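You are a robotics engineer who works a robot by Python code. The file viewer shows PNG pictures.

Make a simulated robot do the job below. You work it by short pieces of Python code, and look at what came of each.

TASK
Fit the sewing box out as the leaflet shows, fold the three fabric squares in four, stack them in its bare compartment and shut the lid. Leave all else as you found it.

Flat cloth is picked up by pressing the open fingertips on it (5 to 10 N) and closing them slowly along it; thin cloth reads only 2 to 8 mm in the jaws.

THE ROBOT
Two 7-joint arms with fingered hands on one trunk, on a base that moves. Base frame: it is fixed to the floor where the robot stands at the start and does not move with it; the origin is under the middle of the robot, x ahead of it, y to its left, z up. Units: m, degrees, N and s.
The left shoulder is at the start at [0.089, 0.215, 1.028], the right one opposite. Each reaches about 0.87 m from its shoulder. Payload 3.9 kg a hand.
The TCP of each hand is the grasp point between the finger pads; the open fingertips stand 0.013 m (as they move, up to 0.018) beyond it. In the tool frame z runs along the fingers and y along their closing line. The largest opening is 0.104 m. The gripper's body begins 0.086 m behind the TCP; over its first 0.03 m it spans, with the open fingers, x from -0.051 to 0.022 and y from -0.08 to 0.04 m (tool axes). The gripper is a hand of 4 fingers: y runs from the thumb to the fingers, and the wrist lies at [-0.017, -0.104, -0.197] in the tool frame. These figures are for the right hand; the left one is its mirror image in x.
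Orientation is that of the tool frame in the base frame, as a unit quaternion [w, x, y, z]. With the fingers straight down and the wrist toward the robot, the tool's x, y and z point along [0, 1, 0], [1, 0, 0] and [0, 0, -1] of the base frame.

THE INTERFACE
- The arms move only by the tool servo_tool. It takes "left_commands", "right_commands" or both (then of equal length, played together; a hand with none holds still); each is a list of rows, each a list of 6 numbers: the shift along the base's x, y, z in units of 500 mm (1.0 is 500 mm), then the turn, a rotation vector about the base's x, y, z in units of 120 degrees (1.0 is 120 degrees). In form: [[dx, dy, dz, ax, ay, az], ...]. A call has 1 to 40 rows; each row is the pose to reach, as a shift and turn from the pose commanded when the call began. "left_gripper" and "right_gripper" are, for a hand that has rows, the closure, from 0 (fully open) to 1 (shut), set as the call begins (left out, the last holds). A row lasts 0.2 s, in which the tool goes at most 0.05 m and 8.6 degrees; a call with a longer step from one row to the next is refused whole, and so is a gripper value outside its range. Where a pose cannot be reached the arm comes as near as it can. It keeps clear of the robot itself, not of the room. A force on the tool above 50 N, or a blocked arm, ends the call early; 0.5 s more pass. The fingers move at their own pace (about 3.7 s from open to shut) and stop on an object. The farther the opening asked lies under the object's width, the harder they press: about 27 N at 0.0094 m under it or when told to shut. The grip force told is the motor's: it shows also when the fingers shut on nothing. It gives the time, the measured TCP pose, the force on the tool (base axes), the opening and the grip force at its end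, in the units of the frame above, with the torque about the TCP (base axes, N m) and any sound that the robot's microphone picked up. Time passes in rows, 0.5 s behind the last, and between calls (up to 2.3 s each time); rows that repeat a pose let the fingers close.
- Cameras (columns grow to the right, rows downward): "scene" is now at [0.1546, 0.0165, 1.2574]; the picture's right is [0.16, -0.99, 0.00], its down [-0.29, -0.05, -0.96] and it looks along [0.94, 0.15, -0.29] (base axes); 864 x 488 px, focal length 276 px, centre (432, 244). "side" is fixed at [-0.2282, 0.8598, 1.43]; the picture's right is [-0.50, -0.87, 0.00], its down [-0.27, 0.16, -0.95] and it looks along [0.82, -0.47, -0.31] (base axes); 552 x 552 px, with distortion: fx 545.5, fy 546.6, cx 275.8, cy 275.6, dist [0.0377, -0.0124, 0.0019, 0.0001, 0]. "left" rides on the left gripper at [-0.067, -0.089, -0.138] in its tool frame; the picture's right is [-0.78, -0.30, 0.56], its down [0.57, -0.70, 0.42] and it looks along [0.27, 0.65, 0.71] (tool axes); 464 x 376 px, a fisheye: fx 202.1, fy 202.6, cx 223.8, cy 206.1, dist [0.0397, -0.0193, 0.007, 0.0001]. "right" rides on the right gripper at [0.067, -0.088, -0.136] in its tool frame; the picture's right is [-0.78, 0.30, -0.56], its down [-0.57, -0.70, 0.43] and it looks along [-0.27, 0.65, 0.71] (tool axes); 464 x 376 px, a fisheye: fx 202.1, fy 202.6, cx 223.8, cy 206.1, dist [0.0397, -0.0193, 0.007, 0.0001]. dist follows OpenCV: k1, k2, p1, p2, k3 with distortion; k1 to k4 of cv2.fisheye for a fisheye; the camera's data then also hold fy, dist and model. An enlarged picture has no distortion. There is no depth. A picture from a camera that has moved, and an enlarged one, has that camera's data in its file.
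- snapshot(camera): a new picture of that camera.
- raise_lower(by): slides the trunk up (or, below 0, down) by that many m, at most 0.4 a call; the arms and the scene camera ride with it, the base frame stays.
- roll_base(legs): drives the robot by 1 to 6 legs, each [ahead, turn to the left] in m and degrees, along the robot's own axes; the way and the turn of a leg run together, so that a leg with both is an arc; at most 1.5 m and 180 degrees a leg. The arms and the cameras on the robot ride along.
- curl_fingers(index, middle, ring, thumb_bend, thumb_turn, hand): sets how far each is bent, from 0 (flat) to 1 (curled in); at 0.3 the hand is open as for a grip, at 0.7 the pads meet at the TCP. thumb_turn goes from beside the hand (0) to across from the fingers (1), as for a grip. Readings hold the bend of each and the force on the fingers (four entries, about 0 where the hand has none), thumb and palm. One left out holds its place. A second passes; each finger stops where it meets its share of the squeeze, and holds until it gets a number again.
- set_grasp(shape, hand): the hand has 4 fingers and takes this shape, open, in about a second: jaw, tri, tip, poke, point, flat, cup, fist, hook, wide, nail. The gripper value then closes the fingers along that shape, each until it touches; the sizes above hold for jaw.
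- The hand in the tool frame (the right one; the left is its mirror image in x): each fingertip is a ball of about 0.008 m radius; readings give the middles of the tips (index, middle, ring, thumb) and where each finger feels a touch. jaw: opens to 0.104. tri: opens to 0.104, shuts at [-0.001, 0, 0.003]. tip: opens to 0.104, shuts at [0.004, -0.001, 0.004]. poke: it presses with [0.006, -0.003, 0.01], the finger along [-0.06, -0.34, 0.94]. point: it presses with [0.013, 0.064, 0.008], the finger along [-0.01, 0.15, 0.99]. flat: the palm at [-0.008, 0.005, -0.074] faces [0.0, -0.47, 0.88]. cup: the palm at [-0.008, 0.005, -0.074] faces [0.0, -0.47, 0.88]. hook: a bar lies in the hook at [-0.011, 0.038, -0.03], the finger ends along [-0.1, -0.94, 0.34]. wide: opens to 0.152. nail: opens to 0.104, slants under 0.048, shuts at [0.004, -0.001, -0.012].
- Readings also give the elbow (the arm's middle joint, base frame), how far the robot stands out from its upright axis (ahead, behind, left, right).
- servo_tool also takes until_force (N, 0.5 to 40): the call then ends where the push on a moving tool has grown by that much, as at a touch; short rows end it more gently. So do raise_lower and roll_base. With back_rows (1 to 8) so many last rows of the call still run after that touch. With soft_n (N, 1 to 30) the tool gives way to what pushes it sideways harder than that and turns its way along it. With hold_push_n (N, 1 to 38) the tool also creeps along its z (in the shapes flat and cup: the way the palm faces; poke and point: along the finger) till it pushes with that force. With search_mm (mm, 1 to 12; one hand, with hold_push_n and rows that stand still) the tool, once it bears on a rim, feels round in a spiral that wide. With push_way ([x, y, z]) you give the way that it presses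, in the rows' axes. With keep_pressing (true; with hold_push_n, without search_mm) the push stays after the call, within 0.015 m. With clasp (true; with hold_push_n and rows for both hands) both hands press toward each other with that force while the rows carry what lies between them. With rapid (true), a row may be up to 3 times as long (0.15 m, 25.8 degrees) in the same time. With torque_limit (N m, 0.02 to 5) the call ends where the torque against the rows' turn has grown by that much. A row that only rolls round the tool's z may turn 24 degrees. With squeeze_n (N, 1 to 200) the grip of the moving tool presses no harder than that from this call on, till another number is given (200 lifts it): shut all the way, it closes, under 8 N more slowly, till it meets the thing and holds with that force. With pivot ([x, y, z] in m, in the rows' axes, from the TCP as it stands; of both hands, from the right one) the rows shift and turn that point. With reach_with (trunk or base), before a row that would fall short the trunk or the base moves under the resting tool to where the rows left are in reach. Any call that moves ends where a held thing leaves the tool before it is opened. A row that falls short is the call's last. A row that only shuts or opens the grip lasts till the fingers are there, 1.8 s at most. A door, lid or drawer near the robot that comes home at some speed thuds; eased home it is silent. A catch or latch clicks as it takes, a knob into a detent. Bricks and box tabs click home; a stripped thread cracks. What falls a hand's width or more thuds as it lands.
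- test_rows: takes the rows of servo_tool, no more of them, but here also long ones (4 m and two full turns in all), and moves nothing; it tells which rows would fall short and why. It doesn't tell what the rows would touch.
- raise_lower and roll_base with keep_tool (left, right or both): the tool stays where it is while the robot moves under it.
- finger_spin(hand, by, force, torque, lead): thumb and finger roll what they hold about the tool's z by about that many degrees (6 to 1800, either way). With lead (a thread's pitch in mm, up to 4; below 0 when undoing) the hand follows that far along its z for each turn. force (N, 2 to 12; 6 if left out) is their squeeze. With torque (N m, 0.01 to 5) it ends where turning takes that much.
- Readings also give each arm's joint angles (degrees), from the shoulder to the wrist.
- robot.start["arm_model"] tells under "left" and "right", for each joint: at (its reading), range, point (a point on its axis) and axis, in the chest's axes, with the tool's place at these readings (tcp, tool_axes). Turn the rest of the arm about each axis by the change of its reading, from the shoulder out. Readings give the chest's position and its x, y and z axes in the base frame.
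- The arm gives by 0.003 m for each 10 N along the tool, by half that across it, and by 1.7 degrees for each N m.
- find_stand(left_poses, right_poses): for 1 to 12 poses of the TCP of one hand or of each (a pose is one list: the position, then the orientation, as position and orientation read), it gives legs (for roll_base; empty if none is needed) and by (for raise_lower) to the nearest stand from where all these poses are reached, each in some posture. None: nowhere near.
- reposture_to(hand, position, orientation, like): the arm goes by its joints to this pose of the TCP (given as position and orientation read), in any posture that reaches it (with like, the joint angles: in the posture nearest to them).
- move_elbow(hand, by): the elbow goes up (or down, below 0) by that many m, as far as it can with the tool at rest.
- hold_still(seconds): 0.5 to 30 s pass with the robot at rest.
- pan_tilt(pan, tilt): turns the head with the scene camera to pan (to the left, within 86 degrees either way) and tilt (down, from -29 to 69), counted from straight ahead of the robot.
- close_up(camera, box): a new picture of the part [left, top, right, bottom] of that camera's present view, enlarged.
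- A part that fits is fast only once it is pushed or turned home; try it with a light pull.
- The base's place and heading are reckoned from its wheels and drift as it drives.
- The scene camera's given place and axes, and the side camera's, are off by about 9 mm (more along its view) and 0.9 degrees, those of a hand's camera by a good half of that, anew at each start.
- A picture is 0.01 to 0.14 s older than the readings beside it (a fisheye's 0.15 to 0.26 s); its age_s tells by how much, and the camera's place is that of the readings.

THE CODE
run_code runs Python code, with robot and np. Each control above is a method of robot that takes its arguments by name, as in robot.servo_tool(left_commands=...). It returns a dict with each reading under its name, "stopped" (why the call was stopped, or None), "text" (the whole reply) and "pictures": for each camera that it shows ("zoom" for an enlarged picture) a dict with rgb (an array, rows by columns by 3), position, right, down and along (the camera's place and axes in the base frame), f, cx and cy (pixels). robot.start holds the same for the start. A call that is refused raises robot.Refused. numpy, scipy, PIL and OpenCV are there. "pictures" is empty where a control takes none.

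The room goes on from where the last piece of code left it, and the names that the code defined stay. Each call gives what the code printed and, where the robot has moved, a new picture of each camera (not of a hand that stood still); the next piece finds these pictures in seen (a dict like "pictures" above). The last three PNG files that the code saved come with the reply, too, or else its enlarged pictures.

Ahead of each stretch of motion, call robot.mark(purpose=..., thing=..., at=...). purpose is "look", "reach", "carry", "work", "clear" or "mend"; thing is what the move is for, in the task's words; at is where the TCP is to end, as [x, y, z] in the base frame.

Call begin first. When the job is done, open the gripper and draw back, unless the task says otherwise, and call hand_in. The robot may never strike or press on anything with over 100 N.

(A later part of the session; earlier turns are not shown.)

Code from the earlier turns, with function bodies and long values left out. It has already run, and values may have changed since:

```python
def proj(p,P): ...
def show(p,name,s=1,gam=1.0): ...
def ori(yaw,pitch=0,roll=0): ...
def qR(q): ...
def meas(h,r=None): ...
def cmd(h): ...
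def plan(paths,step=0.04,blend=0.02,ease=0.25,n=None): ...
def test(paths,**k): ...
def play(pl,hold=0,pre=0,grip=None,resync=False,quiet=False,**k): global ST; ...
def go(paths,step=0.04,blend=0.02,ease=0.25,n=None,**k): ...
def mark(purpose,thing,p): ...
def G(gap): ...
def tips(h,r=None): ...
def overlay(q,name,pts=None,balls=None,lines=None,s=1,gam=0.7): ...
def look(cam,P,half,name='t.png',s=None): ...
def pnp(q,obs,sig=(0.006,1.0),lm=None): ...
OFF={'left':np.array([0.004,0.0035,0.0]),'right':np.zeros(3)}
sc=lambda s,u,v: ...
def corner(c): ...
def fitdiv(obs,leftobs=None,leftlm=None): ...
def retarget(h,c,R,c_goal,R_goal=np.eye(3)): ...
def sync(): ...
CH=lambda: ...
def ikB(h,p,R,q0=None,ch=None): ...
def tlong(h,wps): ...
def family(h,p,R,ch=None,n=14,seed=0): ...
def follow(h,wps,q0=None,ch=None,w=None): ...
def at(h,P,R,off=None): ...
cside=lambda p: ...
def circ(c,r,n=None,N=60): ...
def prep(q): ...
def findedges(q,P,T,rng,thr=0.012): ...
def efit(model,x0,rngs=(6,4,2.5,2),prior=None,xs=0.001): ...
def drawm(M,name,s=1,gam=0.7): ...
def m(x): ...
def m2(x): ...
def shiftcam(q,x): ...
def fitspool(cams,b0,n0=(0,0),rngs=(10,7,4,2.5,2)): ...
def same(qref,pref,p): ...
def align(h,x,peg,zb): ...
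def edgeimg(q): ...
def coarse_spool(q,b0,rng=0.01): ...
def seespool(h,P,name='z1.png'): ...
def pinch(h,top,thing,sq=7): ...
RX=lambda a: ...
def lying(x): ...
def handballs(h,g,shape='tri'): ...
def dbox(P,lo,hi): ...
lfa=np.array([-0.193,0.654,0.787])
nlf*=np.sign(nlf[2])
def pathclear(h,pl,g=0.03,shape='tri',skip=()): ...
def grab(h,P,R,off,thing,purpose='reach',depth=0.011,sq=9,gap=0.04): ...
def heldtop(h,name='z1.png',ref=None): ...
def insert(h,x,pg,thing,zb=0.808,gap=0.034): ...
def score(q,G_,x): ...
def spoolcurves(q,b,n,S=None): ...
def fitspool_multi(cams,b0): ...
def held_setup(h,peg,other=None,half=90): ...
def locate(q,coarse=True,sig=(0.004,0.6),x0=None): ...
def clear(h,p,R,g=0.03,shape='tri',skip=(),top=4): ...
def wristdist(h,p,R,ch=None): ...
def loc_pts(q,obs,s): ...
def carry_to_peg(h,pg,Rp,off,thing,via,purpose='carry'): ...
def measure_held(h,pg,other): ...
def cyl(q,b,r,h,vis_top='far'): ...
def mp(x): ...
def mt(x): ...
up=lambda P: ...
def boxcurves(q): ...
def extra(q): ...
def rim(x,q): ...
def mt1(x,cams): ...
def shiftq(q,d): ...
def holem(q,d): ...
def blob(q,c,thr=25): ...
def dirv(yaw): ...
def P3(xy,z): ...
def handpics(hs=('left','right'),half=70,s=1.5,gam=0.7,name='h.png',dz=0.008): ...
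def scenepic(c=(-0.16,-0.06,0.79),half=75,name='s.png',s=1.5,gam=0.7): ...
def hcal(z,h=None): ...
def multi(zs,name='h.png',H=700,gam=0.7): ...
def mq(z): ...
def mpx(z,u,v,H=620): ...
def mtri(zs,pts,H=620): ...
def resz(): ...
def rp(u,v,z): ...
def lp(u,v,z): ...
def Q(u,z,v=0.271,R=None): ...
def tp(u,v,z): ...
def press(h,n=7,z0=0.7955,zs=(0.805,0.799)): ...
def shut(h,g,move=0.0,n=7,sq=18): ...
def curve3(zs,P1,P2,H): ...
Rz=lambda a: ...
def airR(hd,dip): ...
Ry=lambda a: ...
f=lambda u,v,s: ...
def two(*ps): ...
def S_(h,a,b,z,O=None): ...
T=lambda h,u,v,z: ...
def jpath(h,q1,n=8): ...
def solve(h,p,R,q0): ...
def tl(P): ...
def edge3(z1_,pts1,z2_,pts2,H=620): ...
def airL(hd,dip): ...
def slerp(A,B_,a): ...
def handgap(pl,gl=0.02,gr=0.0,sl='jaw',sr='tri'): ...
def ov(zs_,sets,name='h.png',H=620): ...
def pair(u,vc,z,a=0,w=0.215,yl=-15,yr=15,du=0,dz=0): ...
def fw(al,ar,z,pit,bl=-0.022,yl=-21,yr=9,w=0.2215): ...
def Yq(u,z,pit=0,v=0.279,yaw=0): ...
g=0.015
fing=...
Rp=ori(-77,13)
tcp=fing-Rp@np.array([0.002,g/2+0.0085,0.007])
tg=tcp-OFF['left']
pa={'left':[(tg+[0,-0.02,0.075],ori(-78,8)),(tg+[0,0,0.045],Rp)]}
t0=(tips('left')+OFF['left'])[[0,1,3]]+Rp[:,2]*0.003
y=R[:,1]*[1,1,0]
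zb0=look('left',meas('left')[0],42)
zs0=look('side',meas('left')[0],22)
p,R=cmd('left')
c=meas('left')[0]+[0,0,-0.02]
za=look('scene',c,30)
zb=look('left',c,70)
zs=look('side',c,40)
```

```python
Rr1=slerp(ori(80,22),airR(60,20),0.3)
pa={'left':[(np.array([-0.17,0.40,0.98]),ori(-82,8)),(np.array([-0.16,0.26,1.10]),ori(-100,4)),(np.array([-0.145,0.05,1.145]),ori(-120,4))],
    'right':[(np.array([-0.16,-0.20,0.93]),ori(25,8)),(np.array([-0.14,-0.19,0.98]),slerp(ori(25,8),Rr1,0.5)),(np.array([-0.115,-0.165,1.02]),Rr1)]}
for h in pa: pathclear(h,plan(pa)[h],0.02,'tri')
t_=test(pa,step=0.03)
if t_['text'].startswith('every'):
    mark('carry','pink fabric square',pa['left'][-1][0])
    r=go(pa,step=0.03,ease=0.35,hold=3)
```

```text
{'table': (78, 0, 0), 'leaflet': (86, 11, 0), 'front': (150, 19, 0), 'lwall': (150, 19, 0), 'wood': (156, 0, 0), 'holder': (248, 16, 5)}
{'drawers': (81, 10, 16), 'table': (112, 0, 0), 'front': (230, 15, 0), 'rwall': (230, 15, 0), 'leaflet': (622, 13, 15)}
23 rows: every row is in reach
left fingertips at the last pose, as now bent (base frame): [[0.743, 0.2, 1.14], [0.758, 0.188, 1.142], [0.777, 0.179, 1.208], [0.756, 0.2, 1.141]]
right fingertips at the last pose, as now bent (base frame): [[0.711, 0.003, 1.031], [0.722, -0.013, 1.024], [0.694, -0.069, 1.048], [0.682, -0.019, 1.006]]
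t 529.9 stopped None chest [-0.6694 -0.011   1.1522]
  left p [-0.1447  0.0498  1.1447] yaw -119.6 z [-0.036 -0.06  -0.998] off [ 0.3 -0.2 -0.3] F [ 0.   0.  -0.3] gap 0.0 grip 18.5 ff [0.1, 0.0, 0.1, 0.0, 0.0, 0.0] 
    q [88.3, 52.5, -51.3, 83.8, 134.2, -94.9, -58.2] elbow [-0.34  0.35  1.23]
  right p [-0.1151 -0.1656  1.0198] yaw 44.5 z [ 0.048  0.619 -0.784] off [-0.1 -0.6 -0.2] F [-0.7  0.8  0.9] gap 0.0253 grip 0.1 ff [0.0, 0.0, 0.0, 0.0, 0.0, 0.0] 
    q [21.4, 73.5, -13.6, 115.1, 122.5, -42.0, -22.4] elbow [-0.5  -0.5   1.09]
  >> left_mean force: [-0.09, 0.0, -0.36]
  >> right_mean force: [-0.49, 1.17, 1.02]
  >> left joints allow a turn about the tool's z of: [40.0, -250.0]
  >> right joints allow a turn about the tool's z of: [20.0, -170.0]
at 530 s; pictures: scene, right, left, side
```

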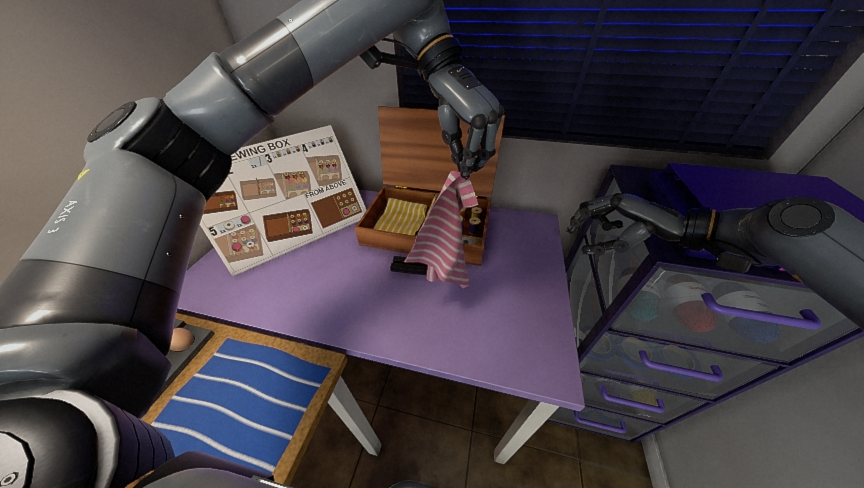

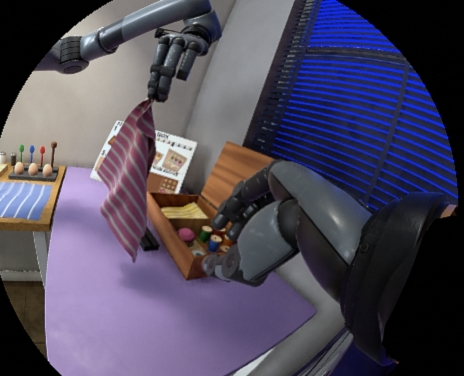

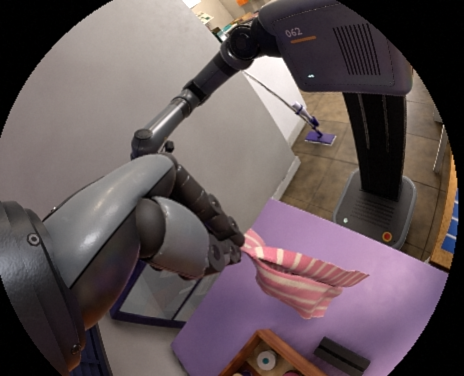

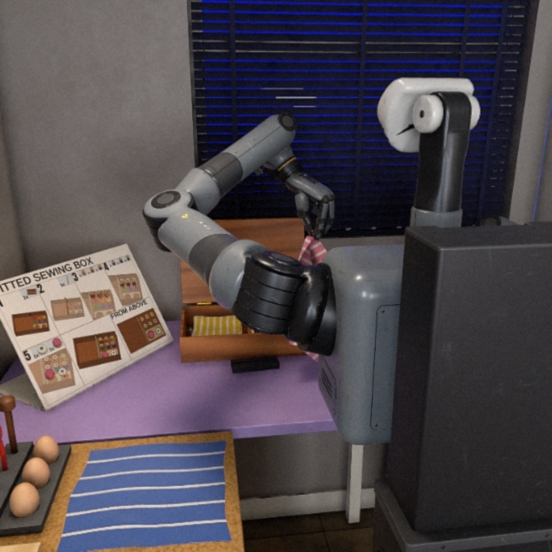

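```python
c=meas('left')[0]+[0.0,0.0,-0.19]
za=look('scene',c,85); zb=look('left',c,75); zc=look('right',c,115); multi([za,zb,zc],'h.png',620,0.6)
```

```text
at 533 s; pictures: h.png
```

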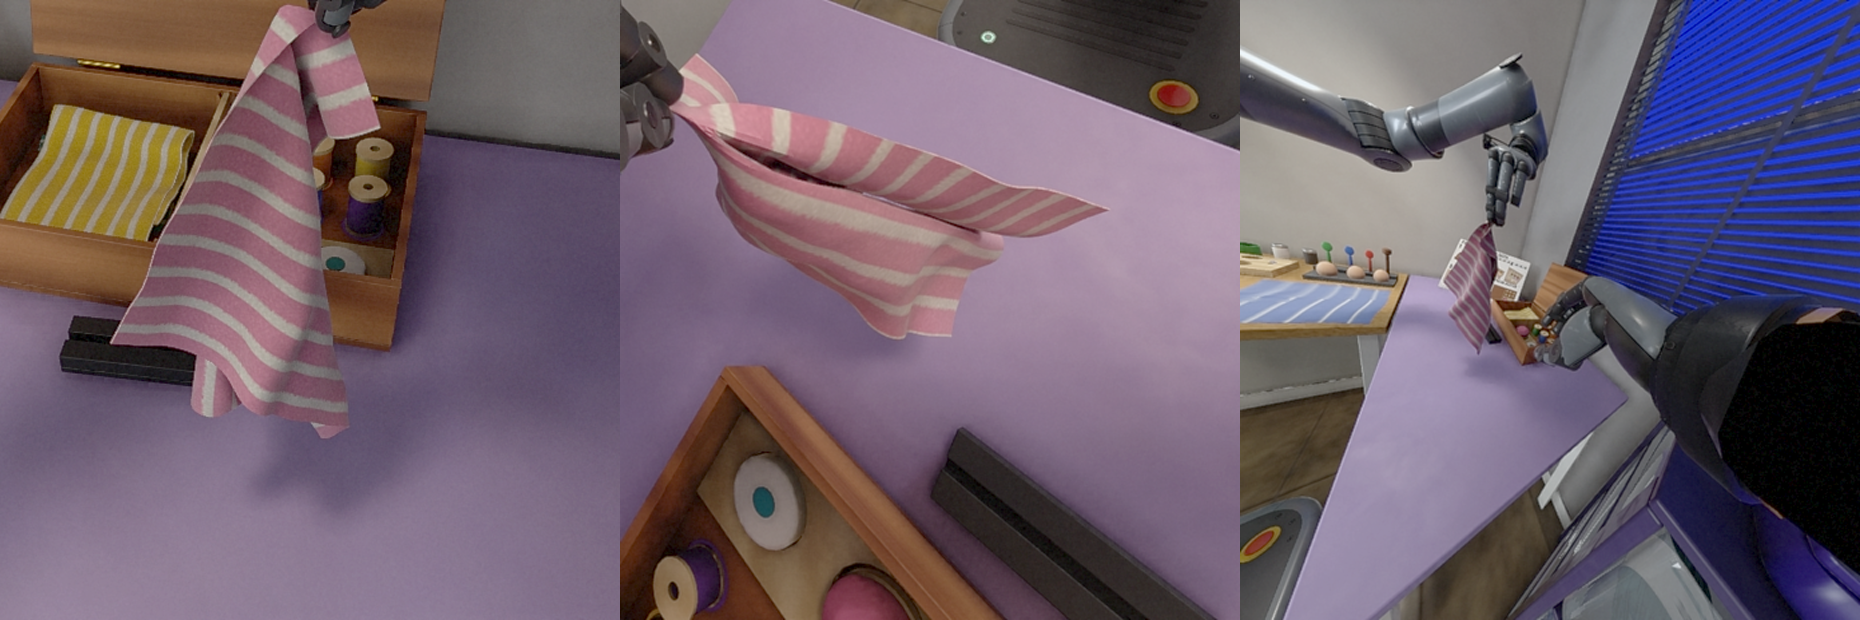

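```python
c=meas('left')[0]+[-0.03,0.04,-0.21]
za=look('scene',c,50); zb=look('left',c,55); zc=look('right',c,45); multi([za,zb,zc],'h.png',620,0.6); print(robot.snapshot(camera='scene')['text'][:200])
```

```text
taken
at 533 s; pictures: h.png
```

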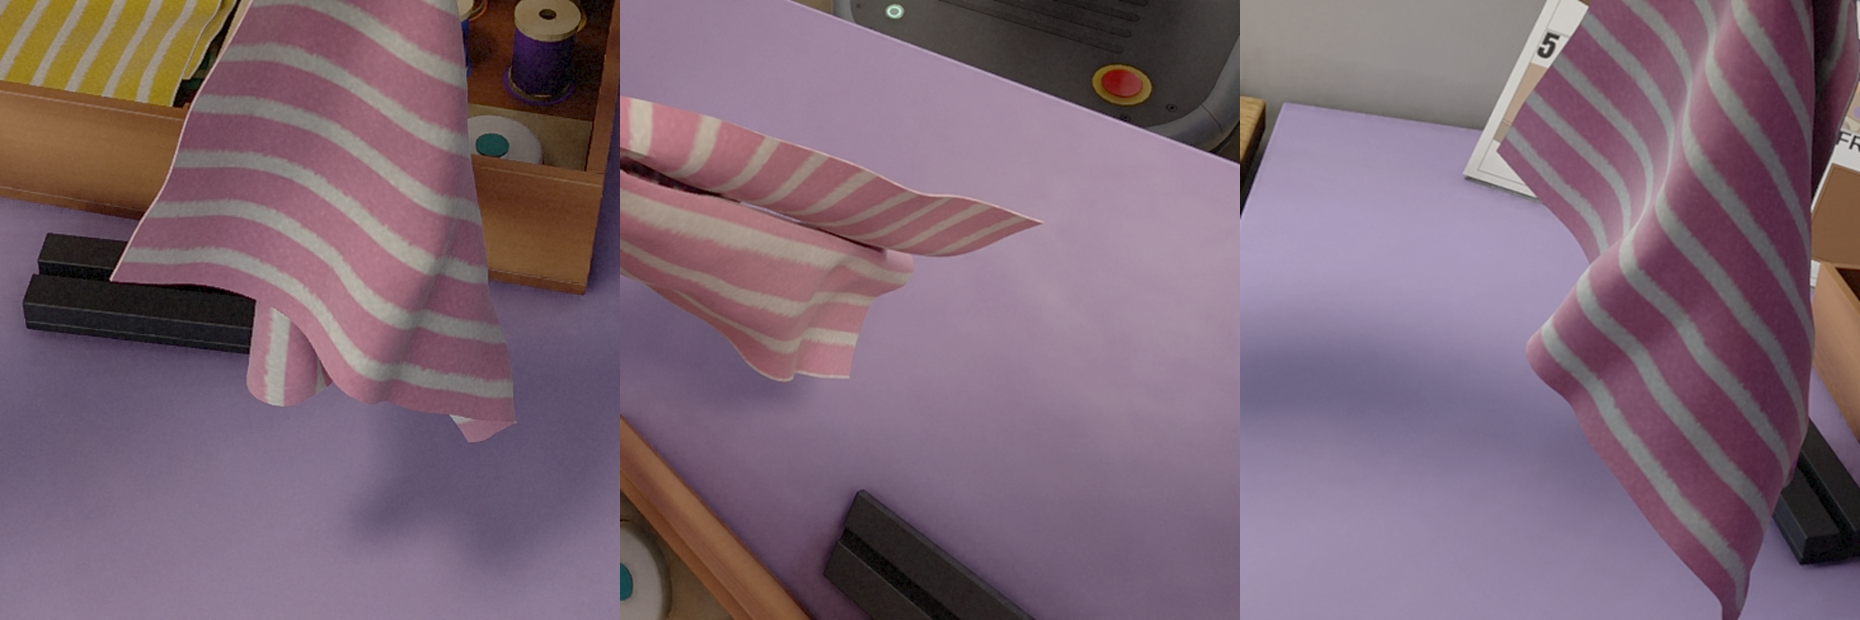

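```python
p0=meas('left')[0]+OFF['left']
for n,pts in dict(N=[(110,279),(1044,223),(1497,151)],s1=[(125,255),(1018,212),(1508,133)],s2=[(152,208),(975,200),(1526,97)],s3=[(177,160),(940,196),(1552,65)]).items():
    P,e=mtri([za,zb,zc],pts); print(n,P,(P-p0).round(3),np.linalg.norm(P-p0).round(3),e)
for P,e in edge3(za,[(160,282),(210,285),(256,298),(300,330)],zc,[(1497,151),(1540,200),(1575,238),(1590,262),(1600,280)]): print((P-p0).round(3),round(e,4))
print(mtri([za,zb,zc],[(470,441),None,(1730,619)]))
```

```text
N [-0.2095  0.1445  0.9749] [-0.068  0.091 -0.167] 0.202 [1.1 1.  1.9]
s1 [-0.2073  0.1391  0.9842] [-0.066  0.085 -0.158] 0.191 [1.1 1.1 1.9]
s2 [-0.2025  0.1306  1.001 ] [-0.061  0.077 -0.141] 0.172 [1.  0.7 0.8]
s3 [-0.1961  0.1244  1.0156] [-0.054  0.071 -0.127] 0.155 [0.6 0.4 0.5]
[-0.035  0.087 -0.204] 0.0
[-0.035  0.07  -0.202] 0.0
[-0.035  0.054 -0.201] 0.0016
[-0.041  0.037 -0.198] 0.0068
(array([-0.1306,  0.037 ,  0.8287]), array([2.8, 2.8]))
at 533 s; pictures: none, as the robot has not moved
```

```python
Ra=airR(85,32); pre=np.array([-0.147,-0.125,1.02])
pa={'left':[(np.array([-0.13,0.05,1.145]),ori(-55,4)),(np.array([-0.12,0.05,1.145]),ori(10,4))],'right':[(np.array([-0.13,-0.15,1.02]),slerp(cmd('right')[1],Ra,0.5)),(pre,Ra)]}
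follow('right',pa['right']+[(np.array([-0.141,-0.035,0.975]),Ra)]); print(handgap(plan(pa,step=0.06),0,0.026,'tri','tri'))
t_=test(pa,step=0.033,ease=0.4)
if t_['text'].startswith('every'):
    mark('reach','pink fabric square',pre)
    r=go(pa,step=0.033,ease=0.4,hold=3,grip={'right':G(0.03)})
```

```text
[-0.12 -0.16  1.02] [ 21.  74. -14. 115. 123. -41. -21.] 0.0 elbow [-0.5  -0.5   1.09]
    [-0.12 -0.16  1.02] [ 20.  82. -18. 122. 120. -28.  -2.] 0.0 elbow [-0.51 -0.51  1.12]
    [-0.14 -0.14  1.02] [ 25.  93. -34. 132.  94. -11.  45.] 0.0 elbow [-0.52 -0.52  1.17]
    [-0.15 -0.12  1.02] [  9.  78. -20. 137.  54. -28.  90.] 0.0 elbow [-0.54 -0.51  1.09]
    [-0.14 -0.04  0.98] [ 17.  56. -34. 133.  32. -40.  96.] 0.0 elbow [-0.5  -0.46  0.99]
    [-0.14 -0.04  0.98] [ 17.  55. -35. 133.  31. -40.  96.] 0.0 elbow [-0.49 -0.45  0.99]
[(0.17, 0.25), (0.171, 0.249), (0.173, 0.247), (0.177, 0.245), (0.182, 0.242), (0.186, 0.24), (0.186, 0.238), (0.185, 0.236), (0.185, 0.233), (0.185, 0.229), (0.183, 0.226), (0.182, 0.223), (0.182, 0.22), (0.171, 0.218), (0.163, 0.217), (0.16, 0.217)]
35 rows: every row is in reach
left fingertips at the last pose, as now bent (base frame): [[0.777, 0.18, 1.141], [0.777, 0.199, 1.142], [0.771, 0.219, 1.208], [0.769, 0.19, 1.141]]
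right fingertips at the last pose, as now bent (base frame): [[0.706, 0.034, 1.026], [0.701, 0.024, 1.009], [0.649, -0.016, 1.023], [0.665, 0.048, 1.018]]
t 540.8 stopped None chest [-0.6694 -0.011   1.1535]
  left p [-0.1196  0.0498  1.1446] yaw 10.0 z [ 0.071  0.013 -0.997] off [ 0.4 -0.2 -0.4] F [-0.2 -0.1 -0.2] gap 0.0 grip 17.8 ff [0.1, 0.0, 0.0, 0.0, 0.0, 0.1] 
    q [105.8, 63.2, -77.4, 122.0, 74.4, -87.3, 91.4] elbow [-0.38  0.37  1.3 ]
  right p [-0.1464 -0.1252  1.0196] yaw -4.9 z [ 0.073  0.843 -0.533] off [ 0.6 -0.2 -0.4] F [-0.7  1.2  1.6] gap 0.029 grip 0.0 ff [0.0, 0.1, 0.0, 0.1, 0.0, 0.0] 
    q [13.3, 86.7, -27.0, 137.0, 49.1, -20.1, 100.7] elbow [-0.53 -0.52  1.13]
  >> left_mean force: [-0.21, 0.02, -0.22]
  >> right_mean force: [-0.23, 1.58, 1.54]
  >> left joints allow a turn about the tool's z of: [180.0, -120.0]
  >> right joints allow a turn about the tool's z of: [150.0, -350.0]
at 541 s; pictures: scene, right, left, side
```

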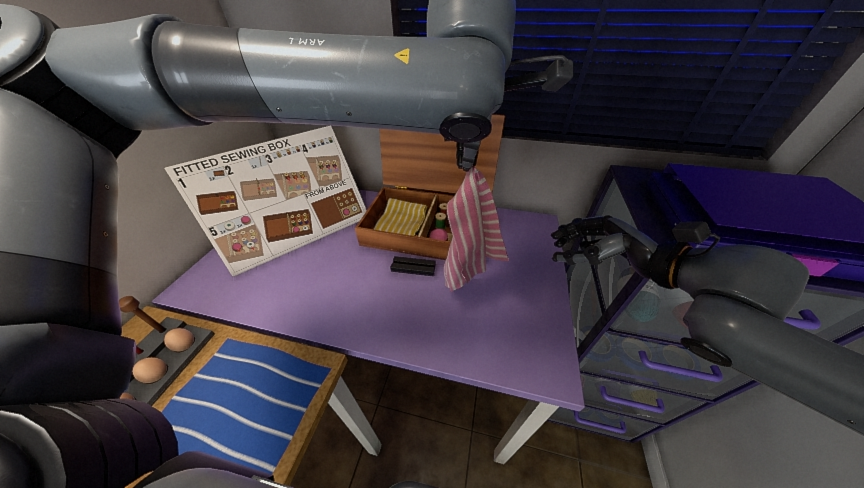

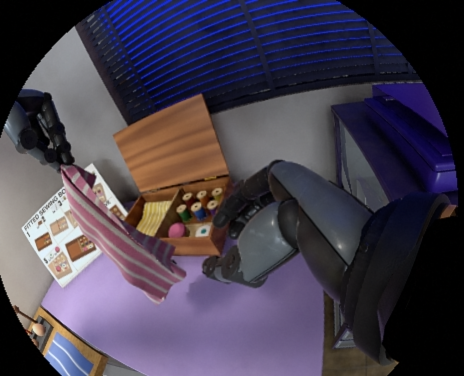

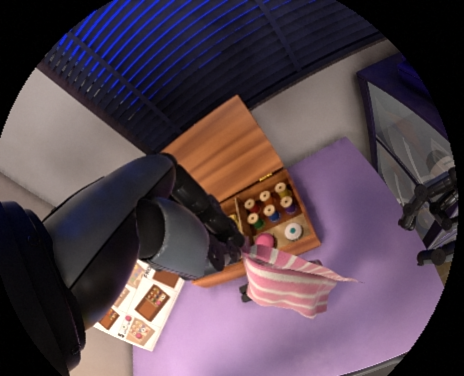

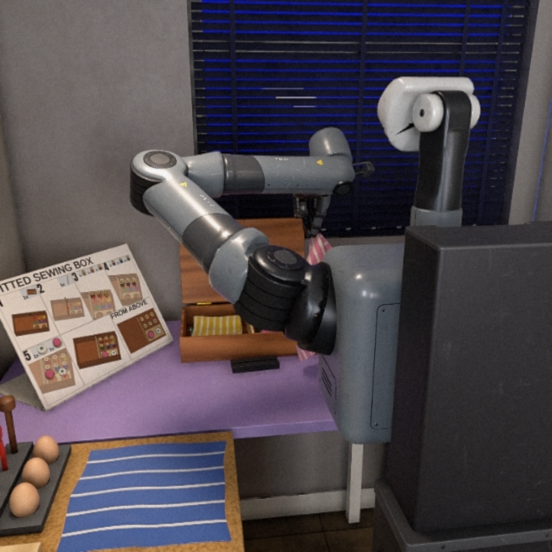

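```python
c=np.array([-0.143,-0.05,0.985])
za=look('scene',c,40); zb=look('left',c,45); zc=look('right',c,75); multi([za,zb,zc],'h.png',620,0.6)
```

```text
at 541 s; pictures: h.png
```

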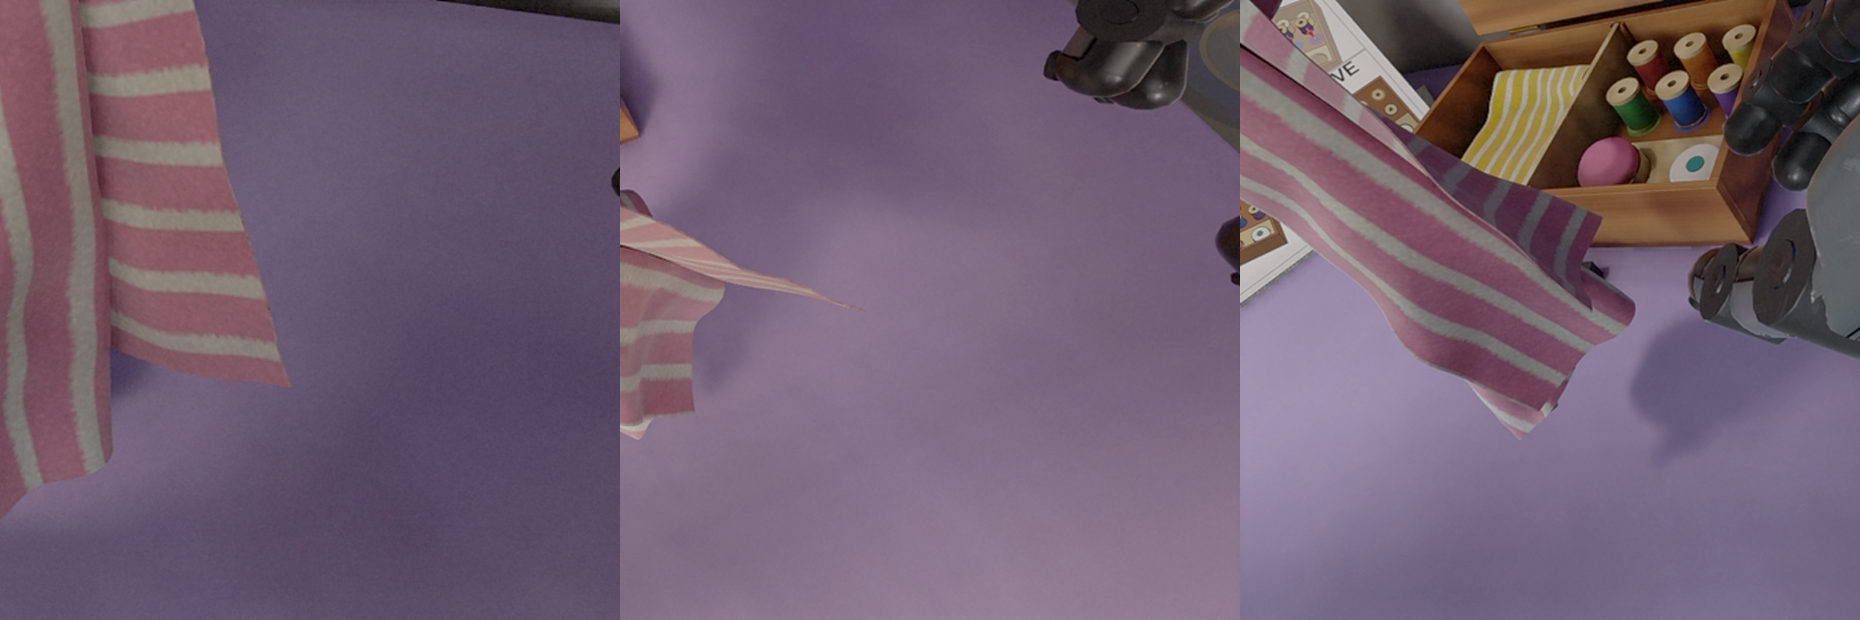

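```python
for n,pts in dict(N=[(290,387),(863,309),(1602,216)]).items():
    P,e=mtri([za,zb,zc],pts); print('before',n,P,e)
c=np.array([-0.143,-0.03,0.975])
za=look('scene',c,25); zb=look('left',c,30); zc=look('right',c,35); multi([za,zb,zc],'h.png',620,0.55)
print((proj(mq(za),P)-[(864-488)/2,0])*620/488)
```

```text
before N [-0.1511 -0.0481  0.9862] [14.6  8.7 22.1]
[439.3802 314.5065]
at 541 s; pictures: h.png
```

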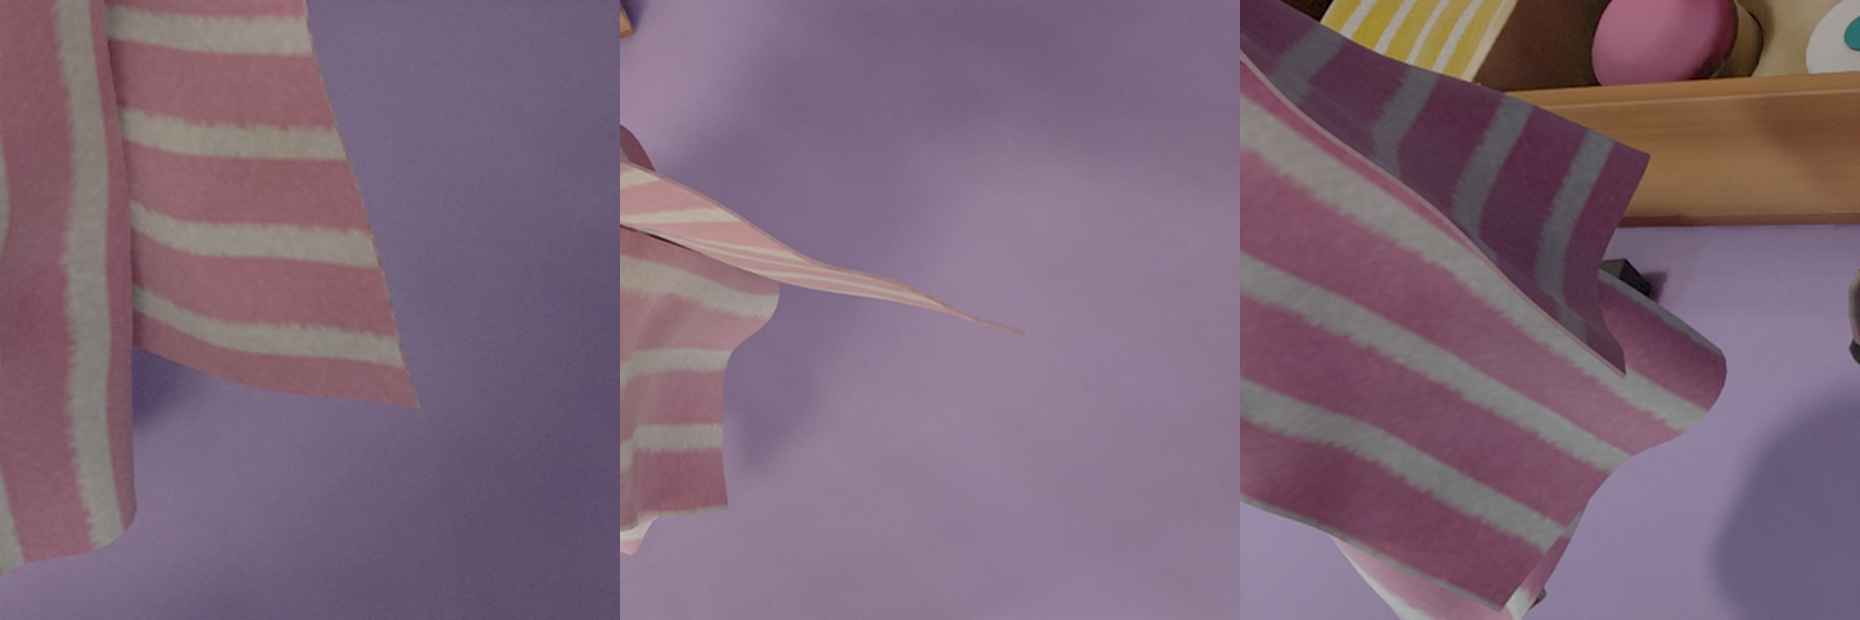

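```python
pr,Rr=meas('right'); pr=pr+OFF['right']
N,e=mtri([za,zb,zc],[(419,408),(1027,334),(1627,376)]); print('N',N,e,tl(N))
E1=[P for P,e in edge3(za,[(400,350),(374,248),(340,143),(308,35)],zb,[(1027,334),(975,316),(920,290),(860,272),(810,258),(740,215),(650,168)])]
for P in E1: print(P.round(3),tl(P))
E2=[P for P,e in edge3(za,[(350,400),(280,392),(210,373)],zb,[(1027,334),(975,320),(920,306),(850,296),(780,284)])]
for P in E2: print(P.round(3),tl(P))
print(mtri([za,zb,zc],[(130,520),(778,295),(1725,385)]))
```

```text
N [-0.16   -0.0472  0.9768] [1.6 0.8 1.4] [ 0.0068 -0.0225  0.0903]
[-0.157 -0.043  0.983] [ 0.0146 -0.0199  0.0906]
[-0.153 -0.036  1.   ] [ 0.0326 -0.0169  0.0878]
[-0.151 -0.028  1.017] [ 0.0517 -0.0152  0.0853]
[-0.148 -0.021  1.034] [ 0.0701 -0.0127  0.083 ]
[-0.151 -0.038  0.965] [ 0.0021 -0.0147  0.1047]
[-0.145 -0.028  0.958] [ 0.0018 -0.0094  0.1175]
[-0.139 -0.017  0.954] [ 0.0044 -0.0045  0.1294]
(array([-0.1278, -0.0092,  0.9054]), array([1.6, 2.2, 3.6]))
at 541 s; pictures: none, as the robot has not moved
```

```python
p,R=cmd('right'); Ra=airR(73,31)
w1=p+R@np.array([0.022,-0.028,0.062]); w2=p+R@np.array([0.024,-0.0125,0.100])
mark('reach','pink fabric square',w2)
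r=go({'right':[(w1,Ra),(w2,Ra)]},step=0.018,blend=0.01,hold=1,quiet=True); print(r['stopped'],r['right_joint angles'])
c=meas('right')[0]+OFF['right']
za=look('scene',c,22); zb=look('left',c,30); zc=look('right',c,50); multi([za,zb,zc],'h.png',620,0.55)
```

```text
None [16.4, 50.9, -40.8, 136.6, 8.1, -51.2, 115.6]
at 543 s; pictures: scene, right, side, h.png
```

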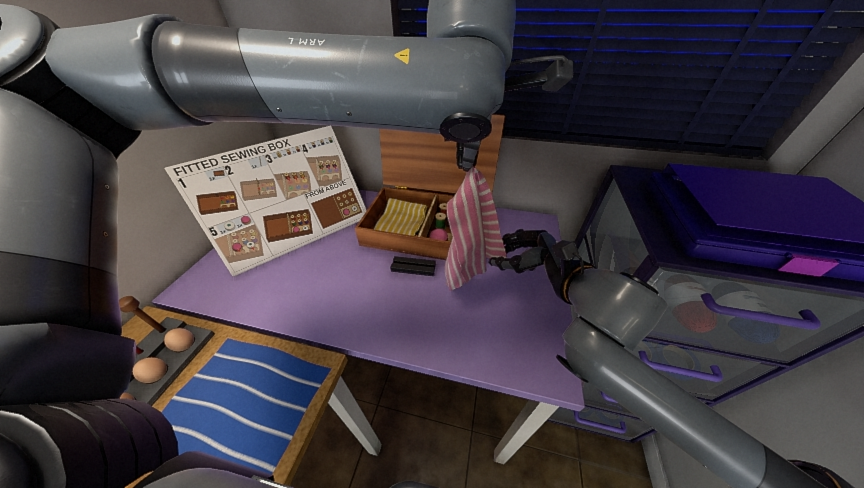

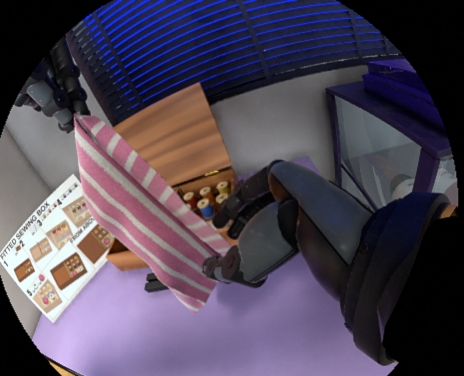

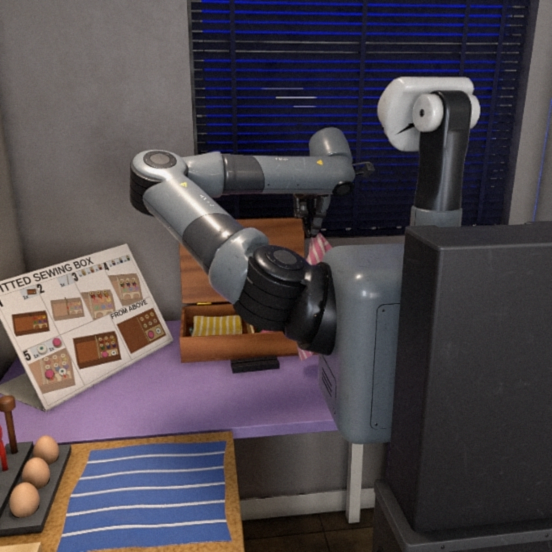

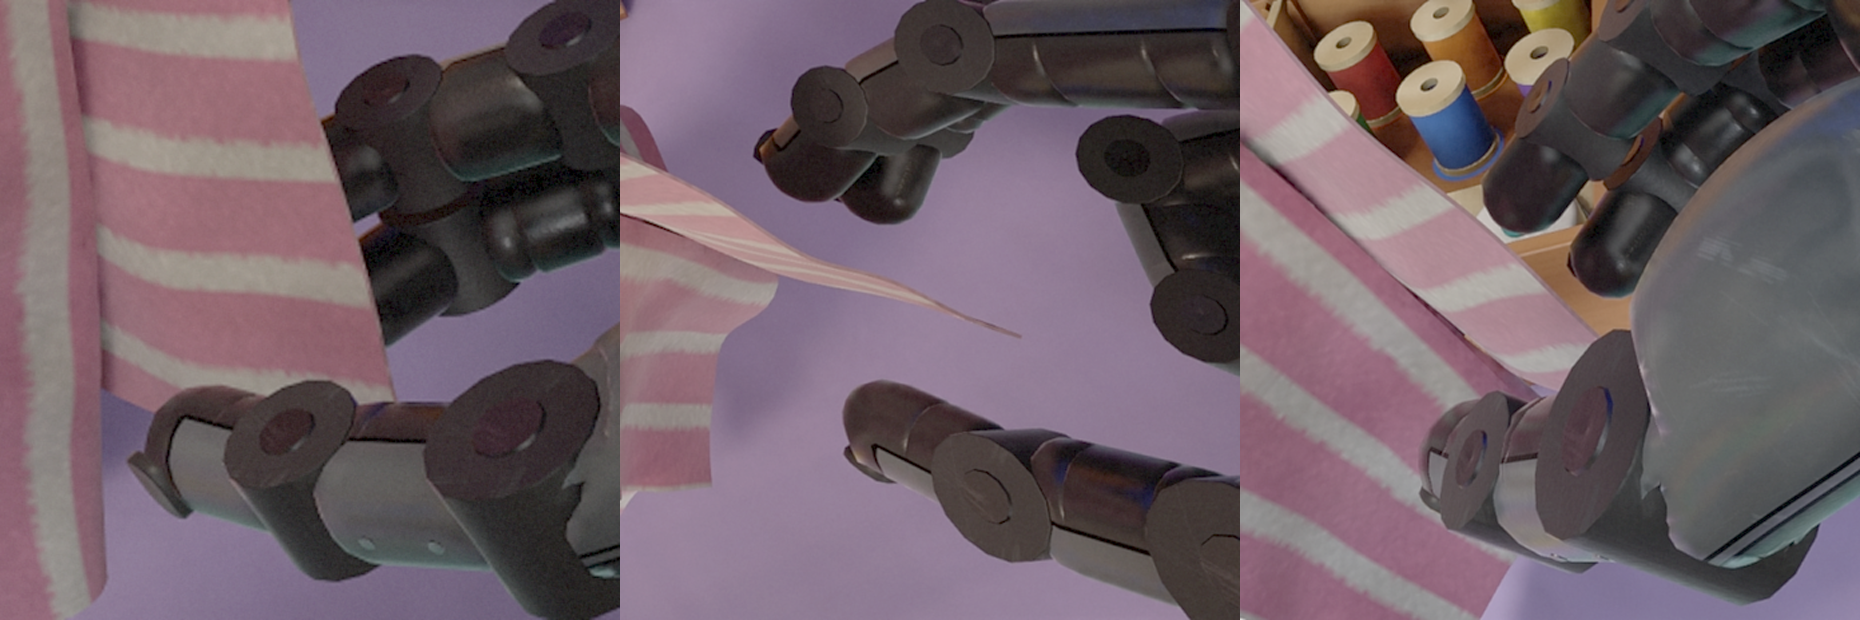

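```python
p,R=cmd('right')
r=play({'right':[(p,R)]*7},grip={'right':1},squeeze_n=18,quiet=True); print(r['right_grasp_force'],r['right_finger_gap'])
e=pair(-0.20,0.005,1.078,12,w=0.184,yl=-18,yr=18)
pa={'left':[(np.array([-0.155,0.075,1.115]),Ry(3)@ori(-5)),e['left']],'right':[(np.array([-0.172,-0.07,1.02]),slerp(R,e['right'][1],0.5)),e['right']]}
print(handgap(plan(pa,step=0.035),0,0,'tri','tri')); t_=test(pa,step=0.03)
if t_['text'].startswith('every') and r['right_grasp_force']>9:
    mark('work','pink fabric square',pa['left'][-1][0])
    r=go(pa,step=0.03,hold=2)
```

```text
17.9 0.0
[(0.122, 0.177), (0.116, 0.175), (0.107, 0.173), (0.097, 0.17), (0.089, 0.17), (0.083, 0.17), (0.079, 0.172), (0.073, 0.173), (0.066, 0.171), (0.061, 0.171), (0.058, 0.173), (0.056, 0.176), (0.056, 0.18), (0.057, 0.183), (0.057, 0.184)]
17 rows: every row is in reach
left fingertips at the last pose, as now bent (base frame): [[0.715, 0.254, 1.073], [0.724, 0.27, 1.074], [0.745, 0.283, 1.139], [0.714, 0.265, 1.076]]
right fingertips at the last pose, as now bent (base frame): [[0.652, 0.098, 1.074], [0.65, 0.08, 1.073], [0.653, 0.057, 1.139], [0.64, 0.092, 1.076]]
t 549.8 stopped None chest [-0.6695 -0.0109  1.153 ]
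  left p [-0.1995  0.0968  1.0772] yaw -18.1 z [-0.204 -0.003 -0.979] off [ 0.5 -0.2 -0.8] F [0.1 0.1 0. ] gap 0.0 grip 2.5 ff [0.0, 0.0, 0.1, 0.1, 0.0, 0.0] 
    q [95.5, 82.4, -72.6, 134.5, 93.3, -70.3, 58.9] elbow [-0.44  0.44  1.27]
  right p [-0.1997 -0.0868  1.0782] yaw 18.5 z [-0.21   0.001 -0.978] off [0.3 0.2 0.2] F [ 0.2 -0.3  0.4] gap 0.0 grip 17.7 ff [0.0, 0.0, 0.0, 0.0, 0.0, 0.0] 
    q [66.5, 66.6, -40.5, 133.1, 82.2, -91.0, 62.4] elbow [-0.38 -0.44  1.17]
  >> left_mean force: [0.09, 0.1, -0.01]
  >> right_mean force: [-0.07, -0.39, 0.3]
  >> left joints allow a turn about the tool's z of: [200.0, -150.0]
  >> right joints allow a turn about the tool's z of: [150.0, -210.0]
at 550 s; pictures: scene, right, left, side
```

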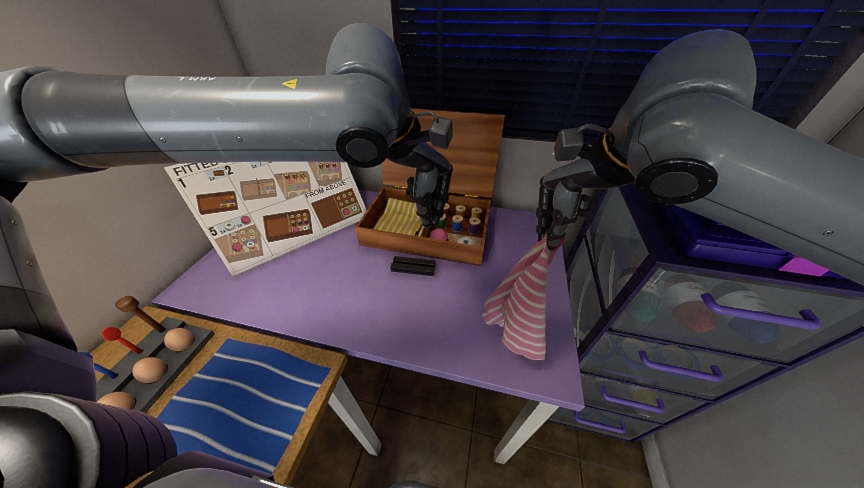

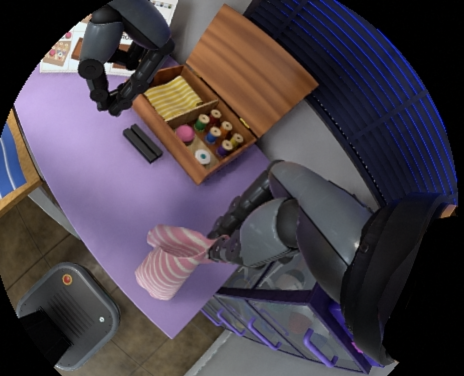

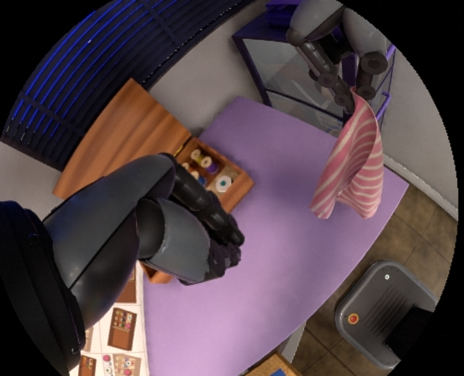

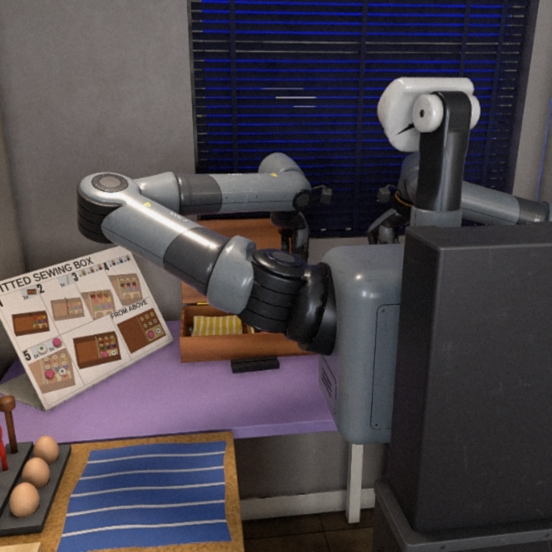

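```python
z1=look('scene',(-0.2,0.01,0.94),115); show(z1,'a.png',1.3,0.7)
zl=look('left',(-0.2,-0.0,0.96),95); zr=look('right',(-0.2,0.03,0.96),95); zs=look('side',(-0.19,0.11,0.92),75); multi([zl,zr,zs],'h.png',620)
```

```text
at 551 s; pictures: a.png, h.png
```

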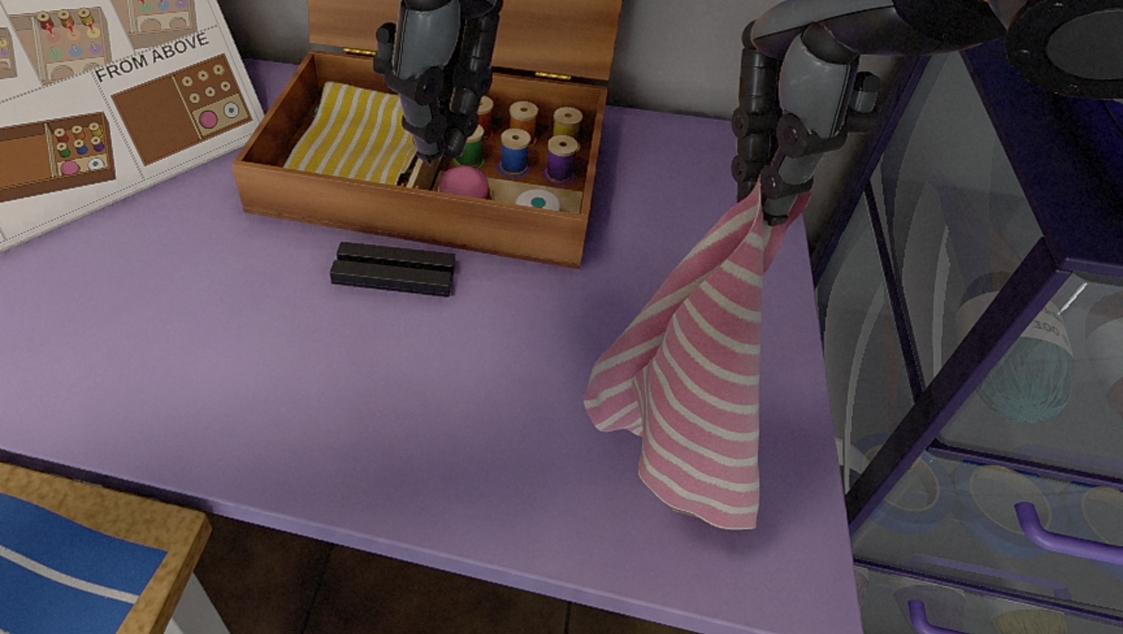

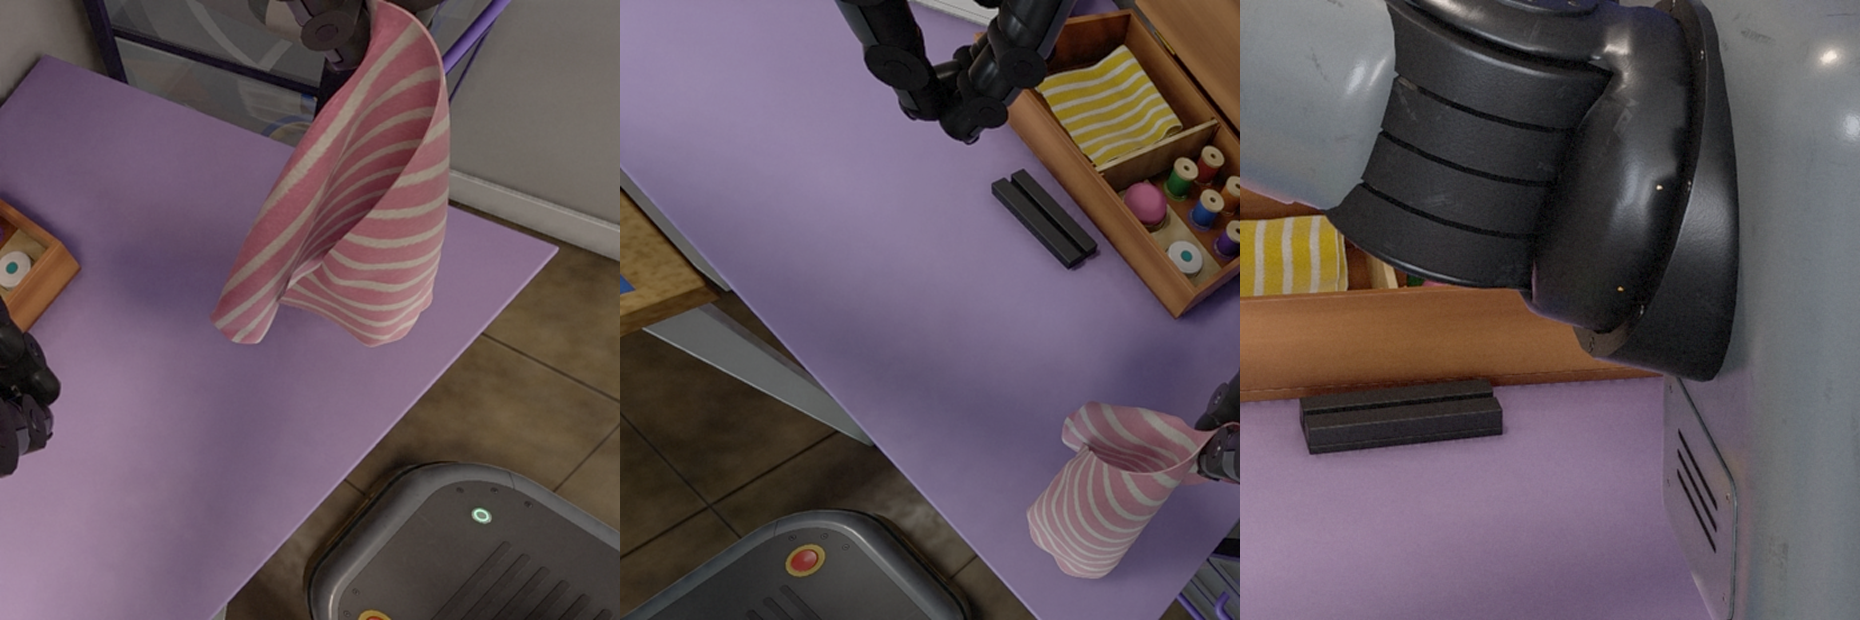

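```python
Rl1=slerp(ori(-80,22),airL(-60,20),0.3)
pa={'right':[(np.array([-0.17,-0.088,1.125]),Ry(4)@ori(18)),(np.array([-0.135,-0.09,1.145]),ori(18,4))],'left':[(np.array([-0.16,0.115,1.06]),slerp(cmd('left')[1],Rl1,0.5)),(np.array([-0.115,0.12,1.03]),Rl1)]}
print(handgap(plan(pa,step=0.05),0.026,0,'tri','tri')); t_=test(pa,step=0.03)
if t_['text'].startswith('every'):
    mark('mend','pink fabric square',pa['right'][-1][0])
    r=go(pa,step=0.03,hold=2,grip={'left':G(0.028)})
```

```text
[(0.065, 0.186), (0.088, 0.19), (0.119, 0.198), (0.146, 0.207), (0.154, 0.216), (0.161, 0.223), (0.169, 0.231), (0.176, 0.238), (0.178, 0.24)]
14 rows: every row is in reach
left fingertips at the last pose, as now bent (base frame): [[0.8, 0.243, 1.032], [0.815, 0.248, 1.024], [0.842, 0.296, 1.062], [0.804, 0.255, 1.025]]
right fingertips at the last pose, as now bent (base frame): [[0.712, 0.07, 1.141], [0.71, 0.053, 1.141], [0.697, 0.034, 1.209], [0.7, 0.064, 1.14]]
t 554.7 stopped None chest [-0.6694 -0.0109  1.1521]
  right p [-0.1348 -0.09    1.145 ] yaw 18.1 z [ 0.065  0.021 -0.998] off [ 0.2 -0.   0. ] F [-0.5 -0.   0. ] gap 0.0 grip 18.0 ff [0.0, 0.0, 0.0, 0.0, 0.1, 0.0] 
    q [71.6, 66.2, -40.5, 127.7, 71.3, -87.0, 57.1] elbow [-0.37 -0.43  1.18]
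  left p [-0.1146  0.1201  1.0294] yaw -44.3 z [ 0.046 -0.619 -0.784] off [ 0.4  0.1 -0.6] F [ 0.1 -0.2  0.1] gap 0.029 grip 0.1 ff [0.0, 0.0, 0.1, 0.0, 0.0, 0.0] 
    q [54.5, 86.1, -51.2, 113.9, 147.4, -29.4, -36.1] elbow [-0.48  0.48  1.18]
  >> left_mean force: [-0.01, -0.25, 0.12]
  >> right_mean force: [-0.46, 0.04, 0.22]
  >> left joints allow a turn about the tool's z of: [170.0, -10.0]
  >> right joints allow a turn about the tool's z of: [150.0, -200.0]
at 555 s; pictures: scene, right, left, side
```

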